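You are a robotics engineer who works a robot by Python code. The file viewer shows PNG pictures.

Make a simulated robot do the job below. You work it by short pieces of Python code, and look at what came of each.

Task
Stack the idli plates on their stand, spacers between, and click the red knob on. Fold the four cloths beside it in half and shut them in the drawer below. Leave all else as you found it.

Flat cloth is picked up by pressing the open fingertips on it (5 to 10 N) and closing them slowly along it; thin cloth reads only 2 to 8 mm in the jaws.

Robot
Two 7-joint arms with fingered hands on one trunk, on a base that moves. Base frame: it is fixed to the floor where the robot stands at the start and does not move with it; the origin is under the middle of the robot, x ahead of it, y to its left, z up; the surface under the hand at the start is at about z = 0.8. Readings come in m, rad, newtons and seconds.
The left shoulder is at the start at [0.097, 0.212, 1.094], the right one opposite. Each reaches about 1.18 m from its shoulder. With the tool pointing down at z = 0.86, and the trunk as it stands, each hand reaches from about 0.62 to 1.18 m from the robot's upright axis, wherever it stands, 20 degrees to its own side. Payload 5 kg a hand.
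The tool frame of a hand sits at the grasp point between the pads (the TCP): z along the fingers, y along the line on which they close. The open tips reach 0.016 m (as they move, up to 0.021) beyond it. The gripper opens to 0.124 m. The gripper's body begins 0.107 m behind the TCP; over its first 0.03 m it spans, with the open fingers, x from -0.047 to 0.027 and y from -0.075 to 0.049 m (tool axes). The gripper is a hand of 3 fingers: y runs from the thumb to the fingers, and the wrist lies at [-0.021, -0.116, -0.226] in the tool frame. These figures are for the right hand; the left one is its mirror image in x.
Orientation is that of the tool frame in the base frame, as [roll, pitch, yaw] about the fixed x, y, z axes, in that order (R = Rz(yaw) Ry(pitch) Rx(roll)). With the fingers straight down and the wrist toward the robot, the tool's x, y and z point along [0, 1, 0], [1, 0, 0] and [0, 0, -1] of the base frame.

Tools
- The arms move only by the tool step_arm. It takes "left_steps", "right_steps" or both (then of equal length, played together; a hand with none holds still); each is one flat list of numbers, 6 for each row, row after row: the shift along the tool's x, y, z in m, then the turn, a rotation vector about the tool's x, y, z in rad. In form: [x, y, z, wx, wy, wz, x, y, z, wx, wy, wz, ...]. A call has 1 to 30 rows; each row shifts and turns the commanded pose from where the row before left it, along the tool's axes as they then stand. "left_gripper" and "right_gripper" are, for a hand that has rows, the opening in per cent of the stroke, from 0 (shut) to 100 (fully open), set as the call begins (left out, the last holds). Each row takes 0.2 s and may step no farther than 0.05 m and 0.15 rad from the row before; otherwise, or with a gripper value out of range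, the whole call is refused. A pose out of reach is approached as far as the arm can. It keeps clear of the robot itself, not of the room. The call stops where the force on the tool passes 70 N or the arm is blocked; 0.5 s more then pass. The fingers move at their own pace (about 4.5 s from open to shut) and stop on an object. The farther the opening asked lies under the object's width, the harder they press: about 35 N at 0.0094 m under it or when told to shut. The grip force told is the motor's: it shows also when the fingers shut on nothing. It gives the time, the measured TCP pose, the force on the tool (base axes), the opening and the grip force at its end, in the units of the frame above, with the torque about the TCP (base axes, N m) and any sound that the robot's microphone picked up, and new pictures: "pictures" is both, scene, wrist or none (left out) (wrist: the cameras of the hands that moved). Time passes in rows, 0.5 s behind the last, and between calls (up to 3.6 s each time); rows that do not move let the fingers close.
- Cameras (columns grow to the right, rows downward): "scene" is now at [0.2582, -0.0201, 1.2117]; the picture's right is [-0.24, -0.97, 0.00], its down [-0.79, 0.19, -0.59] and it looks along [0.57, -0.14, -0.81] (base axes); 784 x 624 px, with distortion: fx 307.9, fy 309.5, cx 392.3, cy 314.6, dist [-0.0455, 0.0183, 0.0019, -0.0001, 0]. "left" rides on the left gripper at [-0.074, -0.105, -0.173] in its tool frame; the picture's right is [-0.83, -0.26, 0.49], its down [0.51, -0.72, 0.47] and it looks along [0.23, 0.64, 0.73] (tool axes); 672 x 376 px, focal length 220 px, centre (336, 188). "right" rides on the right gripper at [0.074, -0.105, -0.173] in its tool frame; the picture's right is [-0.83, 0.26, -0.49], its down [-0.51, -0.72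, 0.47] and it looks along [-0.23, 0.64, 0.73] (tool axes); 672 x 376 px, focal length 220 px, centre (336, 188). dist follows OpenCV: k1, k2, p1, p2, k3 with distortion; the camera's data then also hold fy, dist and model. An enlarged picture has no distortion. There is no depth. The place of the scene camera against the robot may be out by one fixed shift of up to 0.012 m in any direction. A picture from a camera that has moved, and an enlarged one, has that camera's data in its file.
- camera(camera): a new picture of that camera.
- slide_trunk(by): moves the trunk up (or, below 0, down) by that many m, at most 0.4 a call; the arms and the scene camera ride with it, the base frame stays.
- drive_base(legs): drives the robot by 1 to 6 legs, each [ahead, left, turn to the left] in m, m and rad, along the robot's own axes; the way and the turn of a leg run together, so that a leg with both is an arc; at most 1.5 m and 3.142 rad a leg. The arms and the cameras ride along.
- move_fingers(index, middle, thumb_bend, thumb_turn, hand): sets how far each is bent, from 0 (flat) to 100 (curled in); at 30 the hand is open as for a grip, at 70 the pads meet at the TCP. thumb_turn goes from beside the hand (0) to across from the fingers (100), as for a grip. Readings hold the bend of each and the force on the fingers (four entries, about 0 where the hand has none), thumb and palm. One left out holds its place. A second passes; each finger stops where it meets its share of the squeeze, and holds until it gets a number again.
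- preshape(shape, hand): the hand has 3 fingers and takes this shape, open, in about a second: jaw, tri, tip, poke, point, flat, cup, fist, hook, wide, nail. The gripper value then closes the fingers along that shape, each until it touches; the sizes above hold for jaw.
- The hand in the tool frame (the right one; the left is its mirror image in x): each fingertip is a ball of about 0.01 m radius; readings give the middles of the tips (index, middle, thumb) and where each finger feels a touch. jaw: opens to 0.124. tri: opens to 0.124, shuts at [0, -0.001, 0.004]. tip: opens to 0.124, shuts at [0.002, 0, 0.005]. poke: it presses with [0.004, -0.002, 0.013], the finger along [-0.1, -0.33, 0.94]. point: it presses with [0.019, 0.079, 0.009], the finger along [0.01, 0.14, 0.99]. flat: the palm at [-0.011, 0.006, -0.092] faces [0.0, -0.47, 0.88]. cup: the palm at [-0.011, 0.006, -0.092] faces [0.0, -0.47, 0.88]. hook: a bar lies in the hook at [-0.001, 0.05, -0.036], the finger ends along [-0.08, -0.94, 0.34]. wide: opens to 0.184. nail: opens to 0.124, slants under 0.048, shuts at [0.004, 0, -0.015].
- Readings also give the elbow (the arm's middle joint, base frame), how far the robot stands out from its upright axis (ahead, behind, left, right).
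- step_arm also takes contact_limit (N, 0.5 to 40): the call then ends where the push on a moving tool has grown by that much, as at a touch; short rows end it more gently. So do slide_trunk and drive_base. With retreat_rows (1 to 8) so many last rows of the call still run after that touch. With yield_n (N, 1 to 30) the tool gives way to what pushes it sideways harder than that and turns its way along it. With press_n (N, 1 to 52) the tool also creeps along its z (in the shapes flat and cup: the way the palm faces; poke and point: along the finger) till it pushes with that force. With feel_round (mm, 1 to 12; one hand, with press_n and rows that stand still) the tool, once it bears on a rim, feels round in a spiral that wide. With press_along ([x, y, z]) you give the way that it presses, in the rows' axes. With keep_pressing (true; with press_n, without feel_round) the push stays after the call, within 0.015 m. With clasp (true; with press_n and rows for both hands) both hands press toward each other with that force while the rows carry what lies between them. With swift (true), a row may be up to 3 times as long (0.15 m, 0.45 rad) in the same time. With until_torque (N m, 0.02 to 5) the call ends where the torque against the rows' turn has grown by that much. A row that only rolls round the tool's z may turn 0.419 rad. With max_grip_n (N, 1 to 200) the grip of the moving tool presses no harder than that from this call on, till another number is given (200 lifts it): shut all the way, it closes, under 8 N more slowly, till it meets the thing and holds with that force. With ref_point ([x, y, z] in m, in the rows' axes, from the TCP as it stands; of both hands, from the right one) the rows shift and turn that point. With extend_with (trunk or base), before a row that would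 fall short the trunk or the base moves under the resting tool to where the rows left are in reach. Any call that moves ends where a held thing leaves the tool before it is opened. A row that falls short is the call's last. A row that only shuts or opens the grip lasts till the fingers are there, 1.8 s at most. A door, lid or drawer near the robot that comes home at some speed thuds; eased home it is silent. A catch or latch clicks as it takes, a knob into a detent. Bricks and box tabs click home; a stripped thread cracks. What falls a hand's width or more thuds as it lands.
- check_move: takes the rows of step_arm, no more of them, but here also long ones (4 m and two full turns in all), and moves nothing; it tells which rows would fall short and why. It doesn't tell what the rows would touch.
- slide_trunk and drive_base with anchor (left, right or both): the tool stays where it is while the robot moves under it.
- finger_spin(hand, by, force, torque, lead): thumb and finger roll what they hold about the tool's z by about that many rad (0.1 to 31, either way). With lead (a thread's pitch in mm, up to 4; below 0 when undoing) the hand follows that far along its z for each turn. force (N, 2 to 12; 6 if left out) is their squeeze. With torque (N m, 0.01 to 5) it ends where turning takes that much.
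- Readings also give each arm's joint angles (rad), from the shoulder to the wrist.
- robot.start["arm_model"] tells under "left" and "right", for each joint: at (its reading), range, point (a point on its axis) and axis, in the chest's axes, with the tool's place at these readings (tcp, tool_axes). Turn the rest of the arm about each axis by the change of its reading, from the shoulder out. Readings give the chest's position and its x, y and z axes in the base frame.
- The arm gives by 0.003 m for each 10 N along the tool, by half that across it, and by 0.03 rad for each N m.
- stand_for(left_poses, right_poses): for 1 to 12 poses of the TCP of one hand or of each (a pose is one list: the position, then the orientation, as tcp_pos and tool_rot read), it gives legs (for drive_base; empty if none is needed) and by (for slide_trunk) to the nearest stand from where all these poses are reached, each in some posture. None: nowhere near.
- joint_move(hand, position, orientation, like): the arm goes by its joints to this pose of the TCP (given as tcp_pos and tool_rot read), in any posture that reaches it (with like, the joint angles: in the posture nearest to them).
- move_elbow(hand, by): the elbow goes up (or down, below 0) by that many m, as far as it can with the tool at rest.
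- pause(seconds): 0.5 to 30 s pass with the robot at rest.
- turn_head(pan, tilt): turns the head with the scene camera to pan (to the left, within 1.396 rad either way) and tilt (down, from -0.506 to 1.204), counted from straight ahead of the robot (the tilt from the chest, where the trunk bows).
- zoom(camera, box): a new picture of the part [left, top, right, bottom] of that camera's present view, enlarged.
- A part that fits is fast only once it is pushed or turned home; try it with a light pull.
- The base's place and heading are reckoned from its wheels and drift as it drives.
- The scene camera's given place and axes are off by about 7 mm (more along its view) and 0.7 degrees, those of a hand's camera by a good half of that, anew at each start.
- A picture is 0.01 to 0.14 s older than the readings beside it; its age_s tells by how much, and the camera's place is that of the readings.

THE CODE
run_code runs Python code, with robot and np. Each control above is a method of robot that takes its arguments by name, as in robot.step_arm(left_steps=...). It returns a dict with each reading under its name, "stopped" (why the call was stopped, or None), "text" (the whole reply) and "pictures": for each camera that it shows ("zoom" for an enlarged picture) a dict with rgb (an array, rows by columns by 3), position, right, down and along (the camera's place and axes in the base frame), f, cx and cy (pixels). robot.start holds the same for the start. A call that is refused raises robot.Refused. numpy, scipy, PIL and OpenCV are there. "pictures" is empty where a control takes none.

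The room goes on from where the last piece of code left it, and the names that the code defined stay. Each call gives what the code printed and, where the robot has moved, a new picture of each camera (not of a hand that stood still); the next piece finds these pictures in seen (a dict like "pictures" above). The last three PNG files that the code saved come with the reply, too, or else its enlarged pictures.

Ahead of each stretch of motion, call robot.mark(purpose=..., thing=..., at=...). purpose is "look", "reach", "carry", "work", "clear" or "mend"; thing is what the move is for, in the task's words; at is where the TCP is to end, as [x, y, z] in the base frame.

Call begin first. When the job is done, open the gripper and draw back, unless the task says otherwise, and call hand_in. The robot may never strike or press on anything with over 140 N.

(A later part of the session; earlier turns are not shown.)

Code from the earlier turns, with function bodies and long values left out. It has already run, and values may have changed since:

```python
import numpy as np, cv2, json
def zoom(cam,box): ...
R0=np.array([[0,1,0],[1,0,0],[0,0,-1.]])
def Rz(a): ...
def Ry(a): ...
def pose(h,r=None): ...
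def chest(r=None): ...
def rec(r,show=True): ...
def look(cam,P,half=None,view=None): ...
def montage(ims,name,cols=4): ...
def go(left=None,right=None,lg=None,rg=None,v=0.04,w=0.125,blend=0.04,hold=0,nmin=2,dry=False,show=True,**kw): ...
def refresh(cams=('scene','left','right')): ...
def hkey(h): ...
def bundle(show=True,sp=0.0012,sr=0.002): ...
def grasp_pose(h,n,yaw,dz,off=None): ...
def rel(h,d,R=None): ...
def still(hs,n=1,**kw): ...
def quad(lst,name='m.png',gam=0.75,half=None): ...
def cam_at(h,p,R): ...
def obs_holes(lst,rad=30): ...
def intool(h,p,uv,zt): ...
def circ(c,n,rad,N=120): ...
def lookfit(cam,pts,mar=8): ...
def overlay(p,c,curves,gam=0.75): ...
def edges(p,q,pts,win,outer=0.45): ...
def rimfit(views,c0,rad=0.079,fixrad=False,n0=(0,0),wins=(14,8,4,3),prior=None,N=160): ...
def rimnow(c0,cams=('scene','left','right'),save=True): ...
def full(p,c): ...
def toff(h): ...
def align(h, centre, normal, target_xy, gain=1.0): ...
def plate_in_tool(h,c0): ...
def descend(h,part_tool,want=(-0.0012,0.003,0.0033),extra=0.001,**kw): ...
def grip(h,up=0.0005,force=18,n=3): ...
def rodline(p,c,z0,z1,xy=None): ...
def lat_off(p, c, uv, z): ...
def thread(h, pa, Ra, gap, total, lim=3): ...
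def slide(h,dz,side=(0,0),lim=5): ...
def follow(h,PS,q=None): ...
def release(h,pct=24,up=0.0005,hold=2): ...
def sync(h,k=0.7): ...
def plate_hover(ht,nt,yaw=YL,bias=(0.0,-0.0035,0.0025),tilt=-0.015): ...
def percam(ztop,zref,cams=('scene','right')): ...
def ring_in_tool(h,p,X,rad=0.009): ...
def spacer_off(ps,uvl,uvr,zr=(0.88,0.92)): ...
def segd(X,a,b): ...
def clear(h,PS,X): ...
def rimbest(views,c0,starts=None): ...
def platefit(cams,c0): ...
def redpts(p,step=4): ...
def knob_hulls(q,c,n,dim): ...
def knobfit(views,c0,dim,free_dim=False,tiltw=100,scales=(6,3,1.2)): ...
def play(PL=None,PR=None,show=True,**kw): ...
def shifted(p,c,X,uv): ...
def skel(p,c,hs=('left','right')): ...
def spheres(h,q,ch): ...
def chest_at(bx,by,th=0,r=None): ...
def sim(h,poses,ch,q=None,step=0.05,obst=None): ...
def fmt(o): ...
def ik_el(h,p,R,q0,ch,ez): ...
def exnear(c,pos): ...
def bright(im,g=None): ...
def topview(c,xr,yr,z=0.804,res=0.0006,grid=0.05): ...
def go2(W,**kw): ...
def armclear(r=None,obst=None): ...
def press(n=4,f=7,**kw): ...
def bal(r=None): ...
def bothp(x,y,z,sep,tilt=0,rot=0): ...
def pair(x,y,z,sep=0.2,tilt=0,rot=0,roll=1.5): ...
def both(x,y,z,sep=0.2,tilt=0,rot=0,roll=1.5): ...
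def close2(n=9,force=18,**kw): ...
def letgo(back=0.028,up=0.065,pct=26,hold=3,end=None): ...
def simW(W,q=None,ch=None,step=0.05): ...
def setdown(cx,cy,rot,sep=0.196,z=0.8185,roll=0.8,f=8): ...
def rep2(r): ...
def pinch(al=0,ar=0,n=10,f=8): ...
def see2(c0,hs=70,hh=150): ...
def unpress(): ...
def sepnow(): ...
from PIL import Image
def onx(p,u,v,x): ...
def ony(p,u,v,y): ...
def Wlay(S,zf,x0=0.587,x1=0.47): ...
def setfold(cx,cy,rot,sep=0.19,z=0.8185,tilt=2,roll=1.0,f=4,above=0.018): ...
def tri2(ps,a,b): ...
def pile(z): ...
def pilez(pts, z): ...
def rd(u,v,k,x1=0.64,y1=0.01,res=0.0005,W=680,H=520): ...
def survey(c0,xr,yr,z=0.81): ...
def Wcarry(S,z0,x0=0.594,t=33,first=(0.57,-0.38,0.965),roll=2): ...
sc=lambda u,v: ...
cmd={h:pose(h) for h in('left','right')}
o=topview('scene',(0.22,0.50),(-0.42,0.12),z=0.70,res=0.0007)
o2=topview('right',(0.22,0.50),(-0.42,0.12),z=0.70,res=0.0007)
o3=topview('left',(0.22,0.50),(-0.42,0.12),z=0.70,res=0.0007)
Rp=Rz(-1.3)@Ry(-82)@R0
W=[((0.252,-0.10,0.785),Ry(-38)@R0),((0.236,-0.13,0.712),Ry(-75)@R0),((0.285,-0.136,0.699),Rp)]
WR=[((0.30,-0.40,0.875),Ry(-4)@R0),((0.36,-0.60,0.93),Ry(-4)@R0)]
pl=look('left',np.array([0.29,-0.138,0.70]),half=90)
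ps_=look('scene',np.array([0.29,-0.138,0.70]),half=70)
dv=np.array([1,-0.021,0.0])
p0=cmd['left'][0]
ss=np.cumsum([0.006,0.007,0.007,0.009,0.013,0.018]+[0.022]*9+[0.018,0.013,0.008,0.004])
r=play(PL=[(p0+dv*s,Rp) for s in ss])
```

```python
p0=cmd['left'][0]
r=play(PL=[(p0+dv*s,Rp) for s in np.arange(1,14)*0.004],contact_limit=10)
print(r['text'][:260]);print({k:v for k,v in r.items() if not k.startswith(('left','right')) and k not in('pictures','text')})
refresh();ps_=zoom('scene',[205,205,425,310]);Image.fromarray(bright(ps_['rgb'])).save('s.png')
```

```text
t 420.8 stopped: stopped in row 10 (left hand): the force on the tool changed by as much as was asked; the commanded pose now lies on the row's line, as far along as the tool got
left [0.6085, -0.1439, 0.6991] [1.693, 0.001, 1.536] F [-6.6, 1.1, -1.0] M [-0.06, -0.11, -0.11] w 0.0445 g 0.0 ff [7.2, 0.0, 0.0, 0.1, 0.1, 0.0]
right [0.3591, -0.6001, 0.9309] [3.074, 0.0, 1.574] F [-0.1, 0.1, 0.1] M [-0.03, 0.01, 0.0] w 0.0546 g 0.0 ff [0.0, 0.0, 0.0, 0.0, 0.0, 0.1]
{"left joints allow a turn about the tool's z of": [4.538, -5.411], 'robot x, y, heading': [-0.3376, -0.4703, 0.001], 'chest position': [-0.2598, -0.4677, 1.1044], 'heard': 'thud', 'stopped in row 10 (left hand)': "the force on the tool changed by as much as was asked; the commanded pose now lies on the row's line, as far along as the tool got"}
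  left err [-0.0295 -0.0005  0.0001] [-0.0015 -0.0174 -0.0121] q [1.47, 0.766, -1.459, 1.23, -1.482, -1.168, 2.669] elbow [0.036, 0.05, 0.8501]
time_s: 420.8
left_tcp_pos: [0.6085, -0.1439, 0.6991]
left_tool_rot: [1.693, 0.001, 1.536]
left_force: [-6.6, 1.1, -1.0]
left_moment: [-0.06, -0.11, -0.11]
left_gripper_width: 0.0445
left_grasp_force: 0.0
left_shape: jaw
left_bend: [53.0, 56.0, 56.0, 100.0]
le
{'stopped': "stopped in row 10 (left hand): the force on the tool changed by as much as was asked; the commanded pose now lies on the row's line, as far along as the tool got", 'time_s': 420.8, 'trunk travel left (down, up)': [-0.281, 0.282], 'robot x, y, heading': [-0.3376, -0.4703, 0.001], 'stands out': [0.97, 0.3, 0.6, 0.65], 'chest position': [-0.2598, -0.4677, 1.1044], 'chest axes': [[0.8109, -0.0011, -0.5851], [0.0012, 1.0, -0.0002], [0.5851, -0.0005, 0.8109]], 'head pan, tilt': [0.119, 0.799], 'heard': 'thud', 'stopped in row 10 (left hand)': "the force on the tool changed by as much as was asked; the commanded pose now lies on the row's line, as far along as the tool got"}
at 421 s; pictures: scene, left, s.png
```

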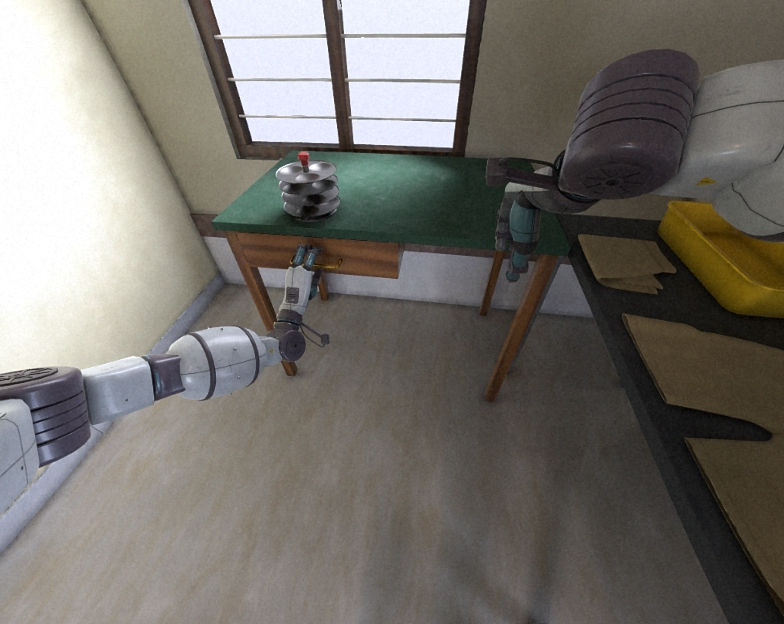

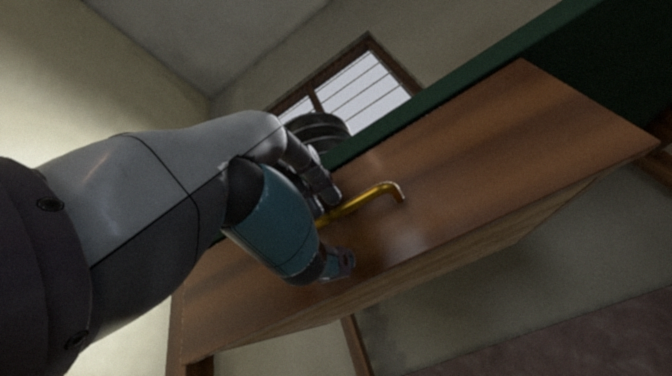

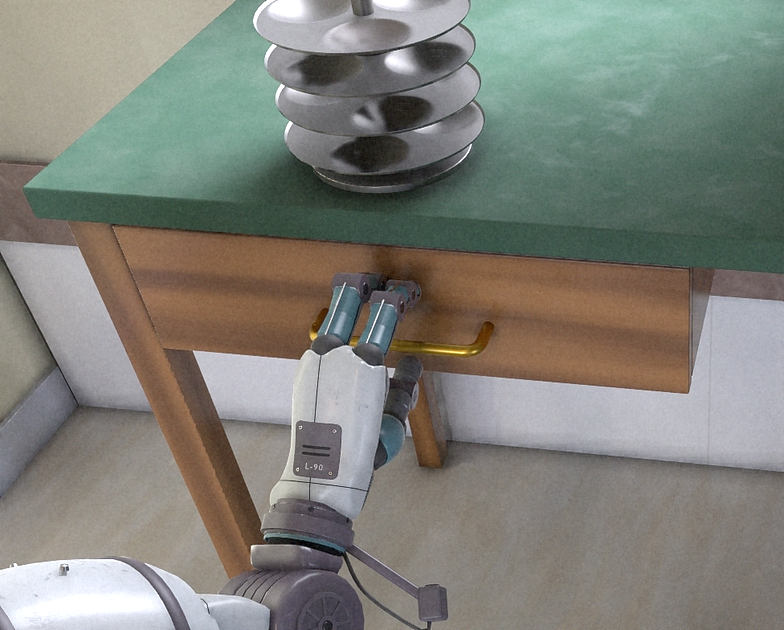

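```python
cmd['left']=pose('left')
W=[((0.53,-0.142,0.70),Rp),((0.45,-0.12,0.76),Ry(-55)@R0),((0.40,-0.10,0.88),Ry(-10)@R0)]
print(fmt(sim('left',W,chest(),step=0.02)))
robot.mark(purpose='clear',thing='drawer',at=[0.40,-0.10,0.88])
r=go(left=[W[0]],v=0.03,show=False) if False else None
r=go(left=W,right=[cmd['right']],v=0.03,blend=0.03,lg=60,rg=60)
refresh()
ps_=zoom('scene',[195,135,425,320]);Image.fromarray(bright(ps_['rgb'])).save('s.png')
pr=look('left',np.array([0.66,-0.2,0.78]),half=150);Image.fromarray(bright(pr['rgb'])).save('l.png')
montage([topview(c,(0.55,0.72),(-0.42,0.12),z=z,res=0.0007) for z in(0.70,0.80) for c in('scene','right')],'tv.png',2)
```

```text
c0.13 e0.000 m0.46(j7) el[-0.01  0.1   0.86] | c0.17 e0.000 m0.51(j4) el[-0.09  0.18  0.97] | c0.18 e0.000 m0.41(j4) el[-0.1   0.2   1.08]
t 424.3 stopped: None
left [0.4053, -0.1032, 0.8846] [2.985, -0.002, 1.58] F [0.2, 0.3, 0.2] M [-0.03, 0.07, -0.04] w 0.0745 g 0.1 ff [0.1, 0.0, 0.1, 0.0, 0.0, 0.0]
right [0.3596, -0.6, 0.9305] [3.075, 0.0, 1.576] F [0.3, 0.0, 0.2] M [-0.02, 0.06, 0.0] w 0.0717 g 0.0 ff [0.0, 0.1, 0.0, 0.0, 0.0, 0.1]
{"left joints allow a turn about the tool's z of": [3.665, -2.094], "right joints allow a turn about the tool's z of": [5.236, -0.873], 'robot x, y, heading': [-0.3378, -0.4703, 0.002], 'chest position': [-0.2591, -0.4678, 1.1035]}
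  left rows 15 err [ 0.0053 -0.0032  0.0046] [0.0019 0.0179 0.0092] q [2.054, 1.312, -1.414, 2.084, 0.932, -1.061, 0.93] elbow [-0.0871, 0.1971, 1.0748]
  right rows 15 err [-0.0004  0.      0.0005] [-0.      0.0032  0.0052] q [2.429, 0.911, -1.703, 2.21, -2.122, 1.351, -1.765] elbow [0.0708, -1.0361, 1.1611]
at 424 s; pictures: scene, right, left, s.png, l.png, tv.png
```

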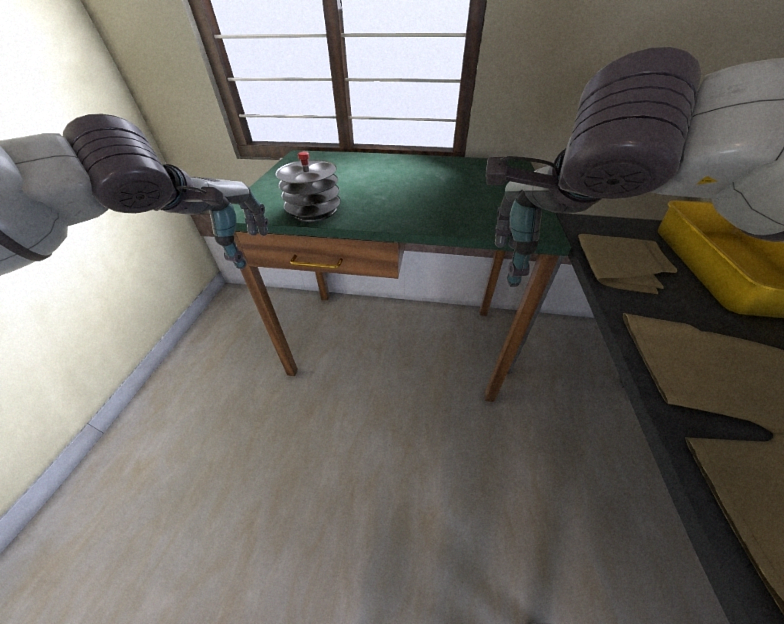

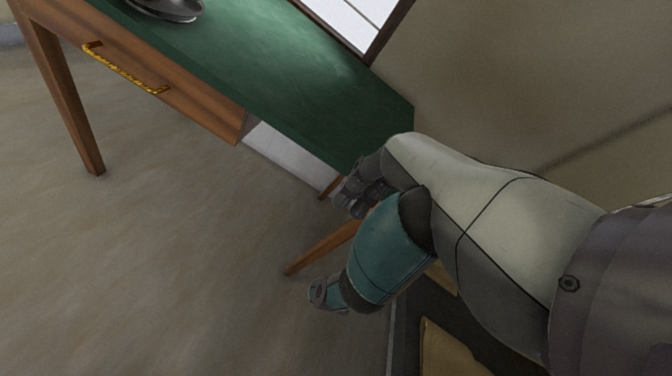

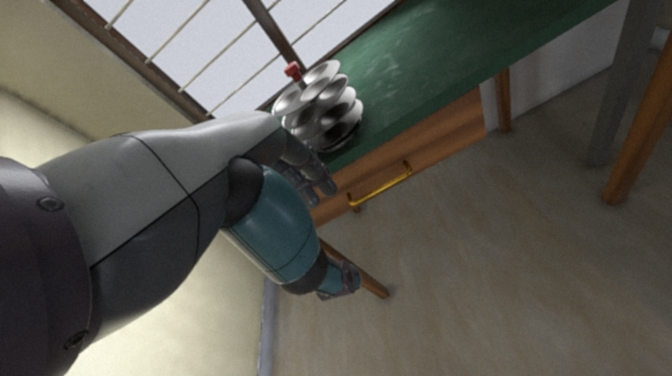

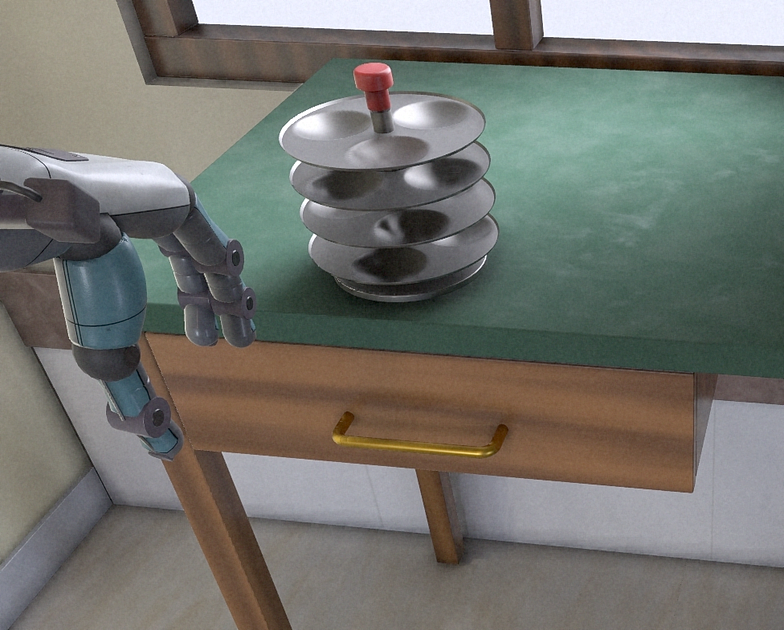

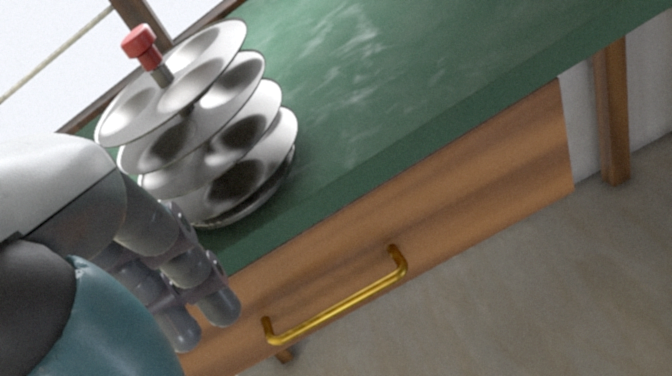

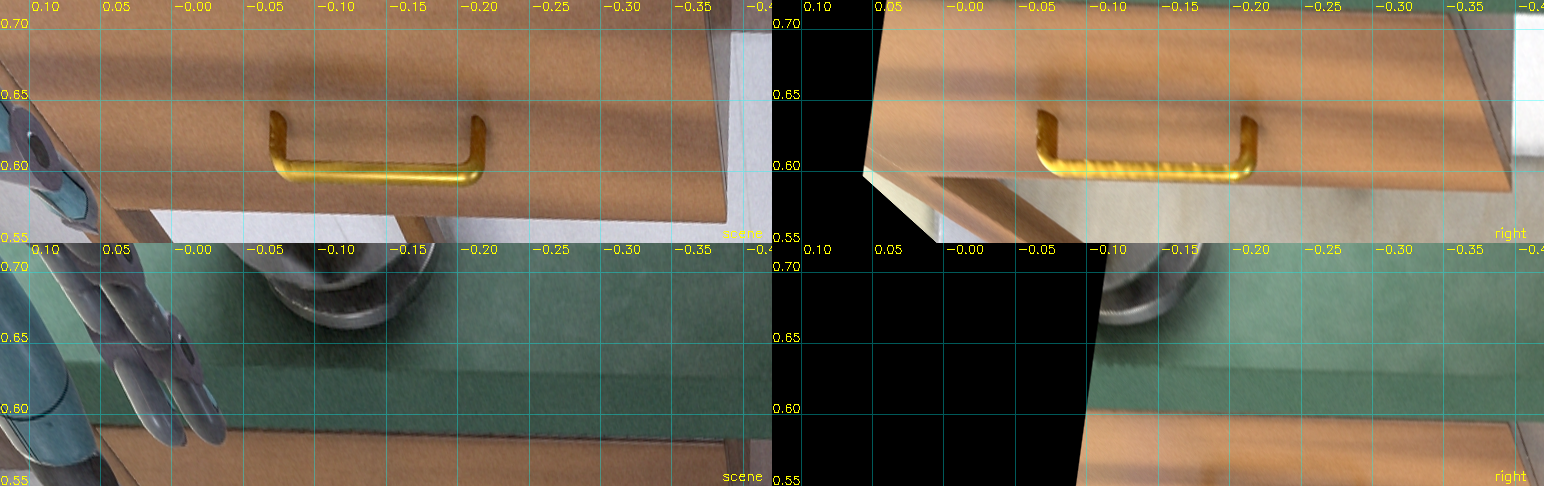

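Request:
hand_in()

```text
Handed in.
```

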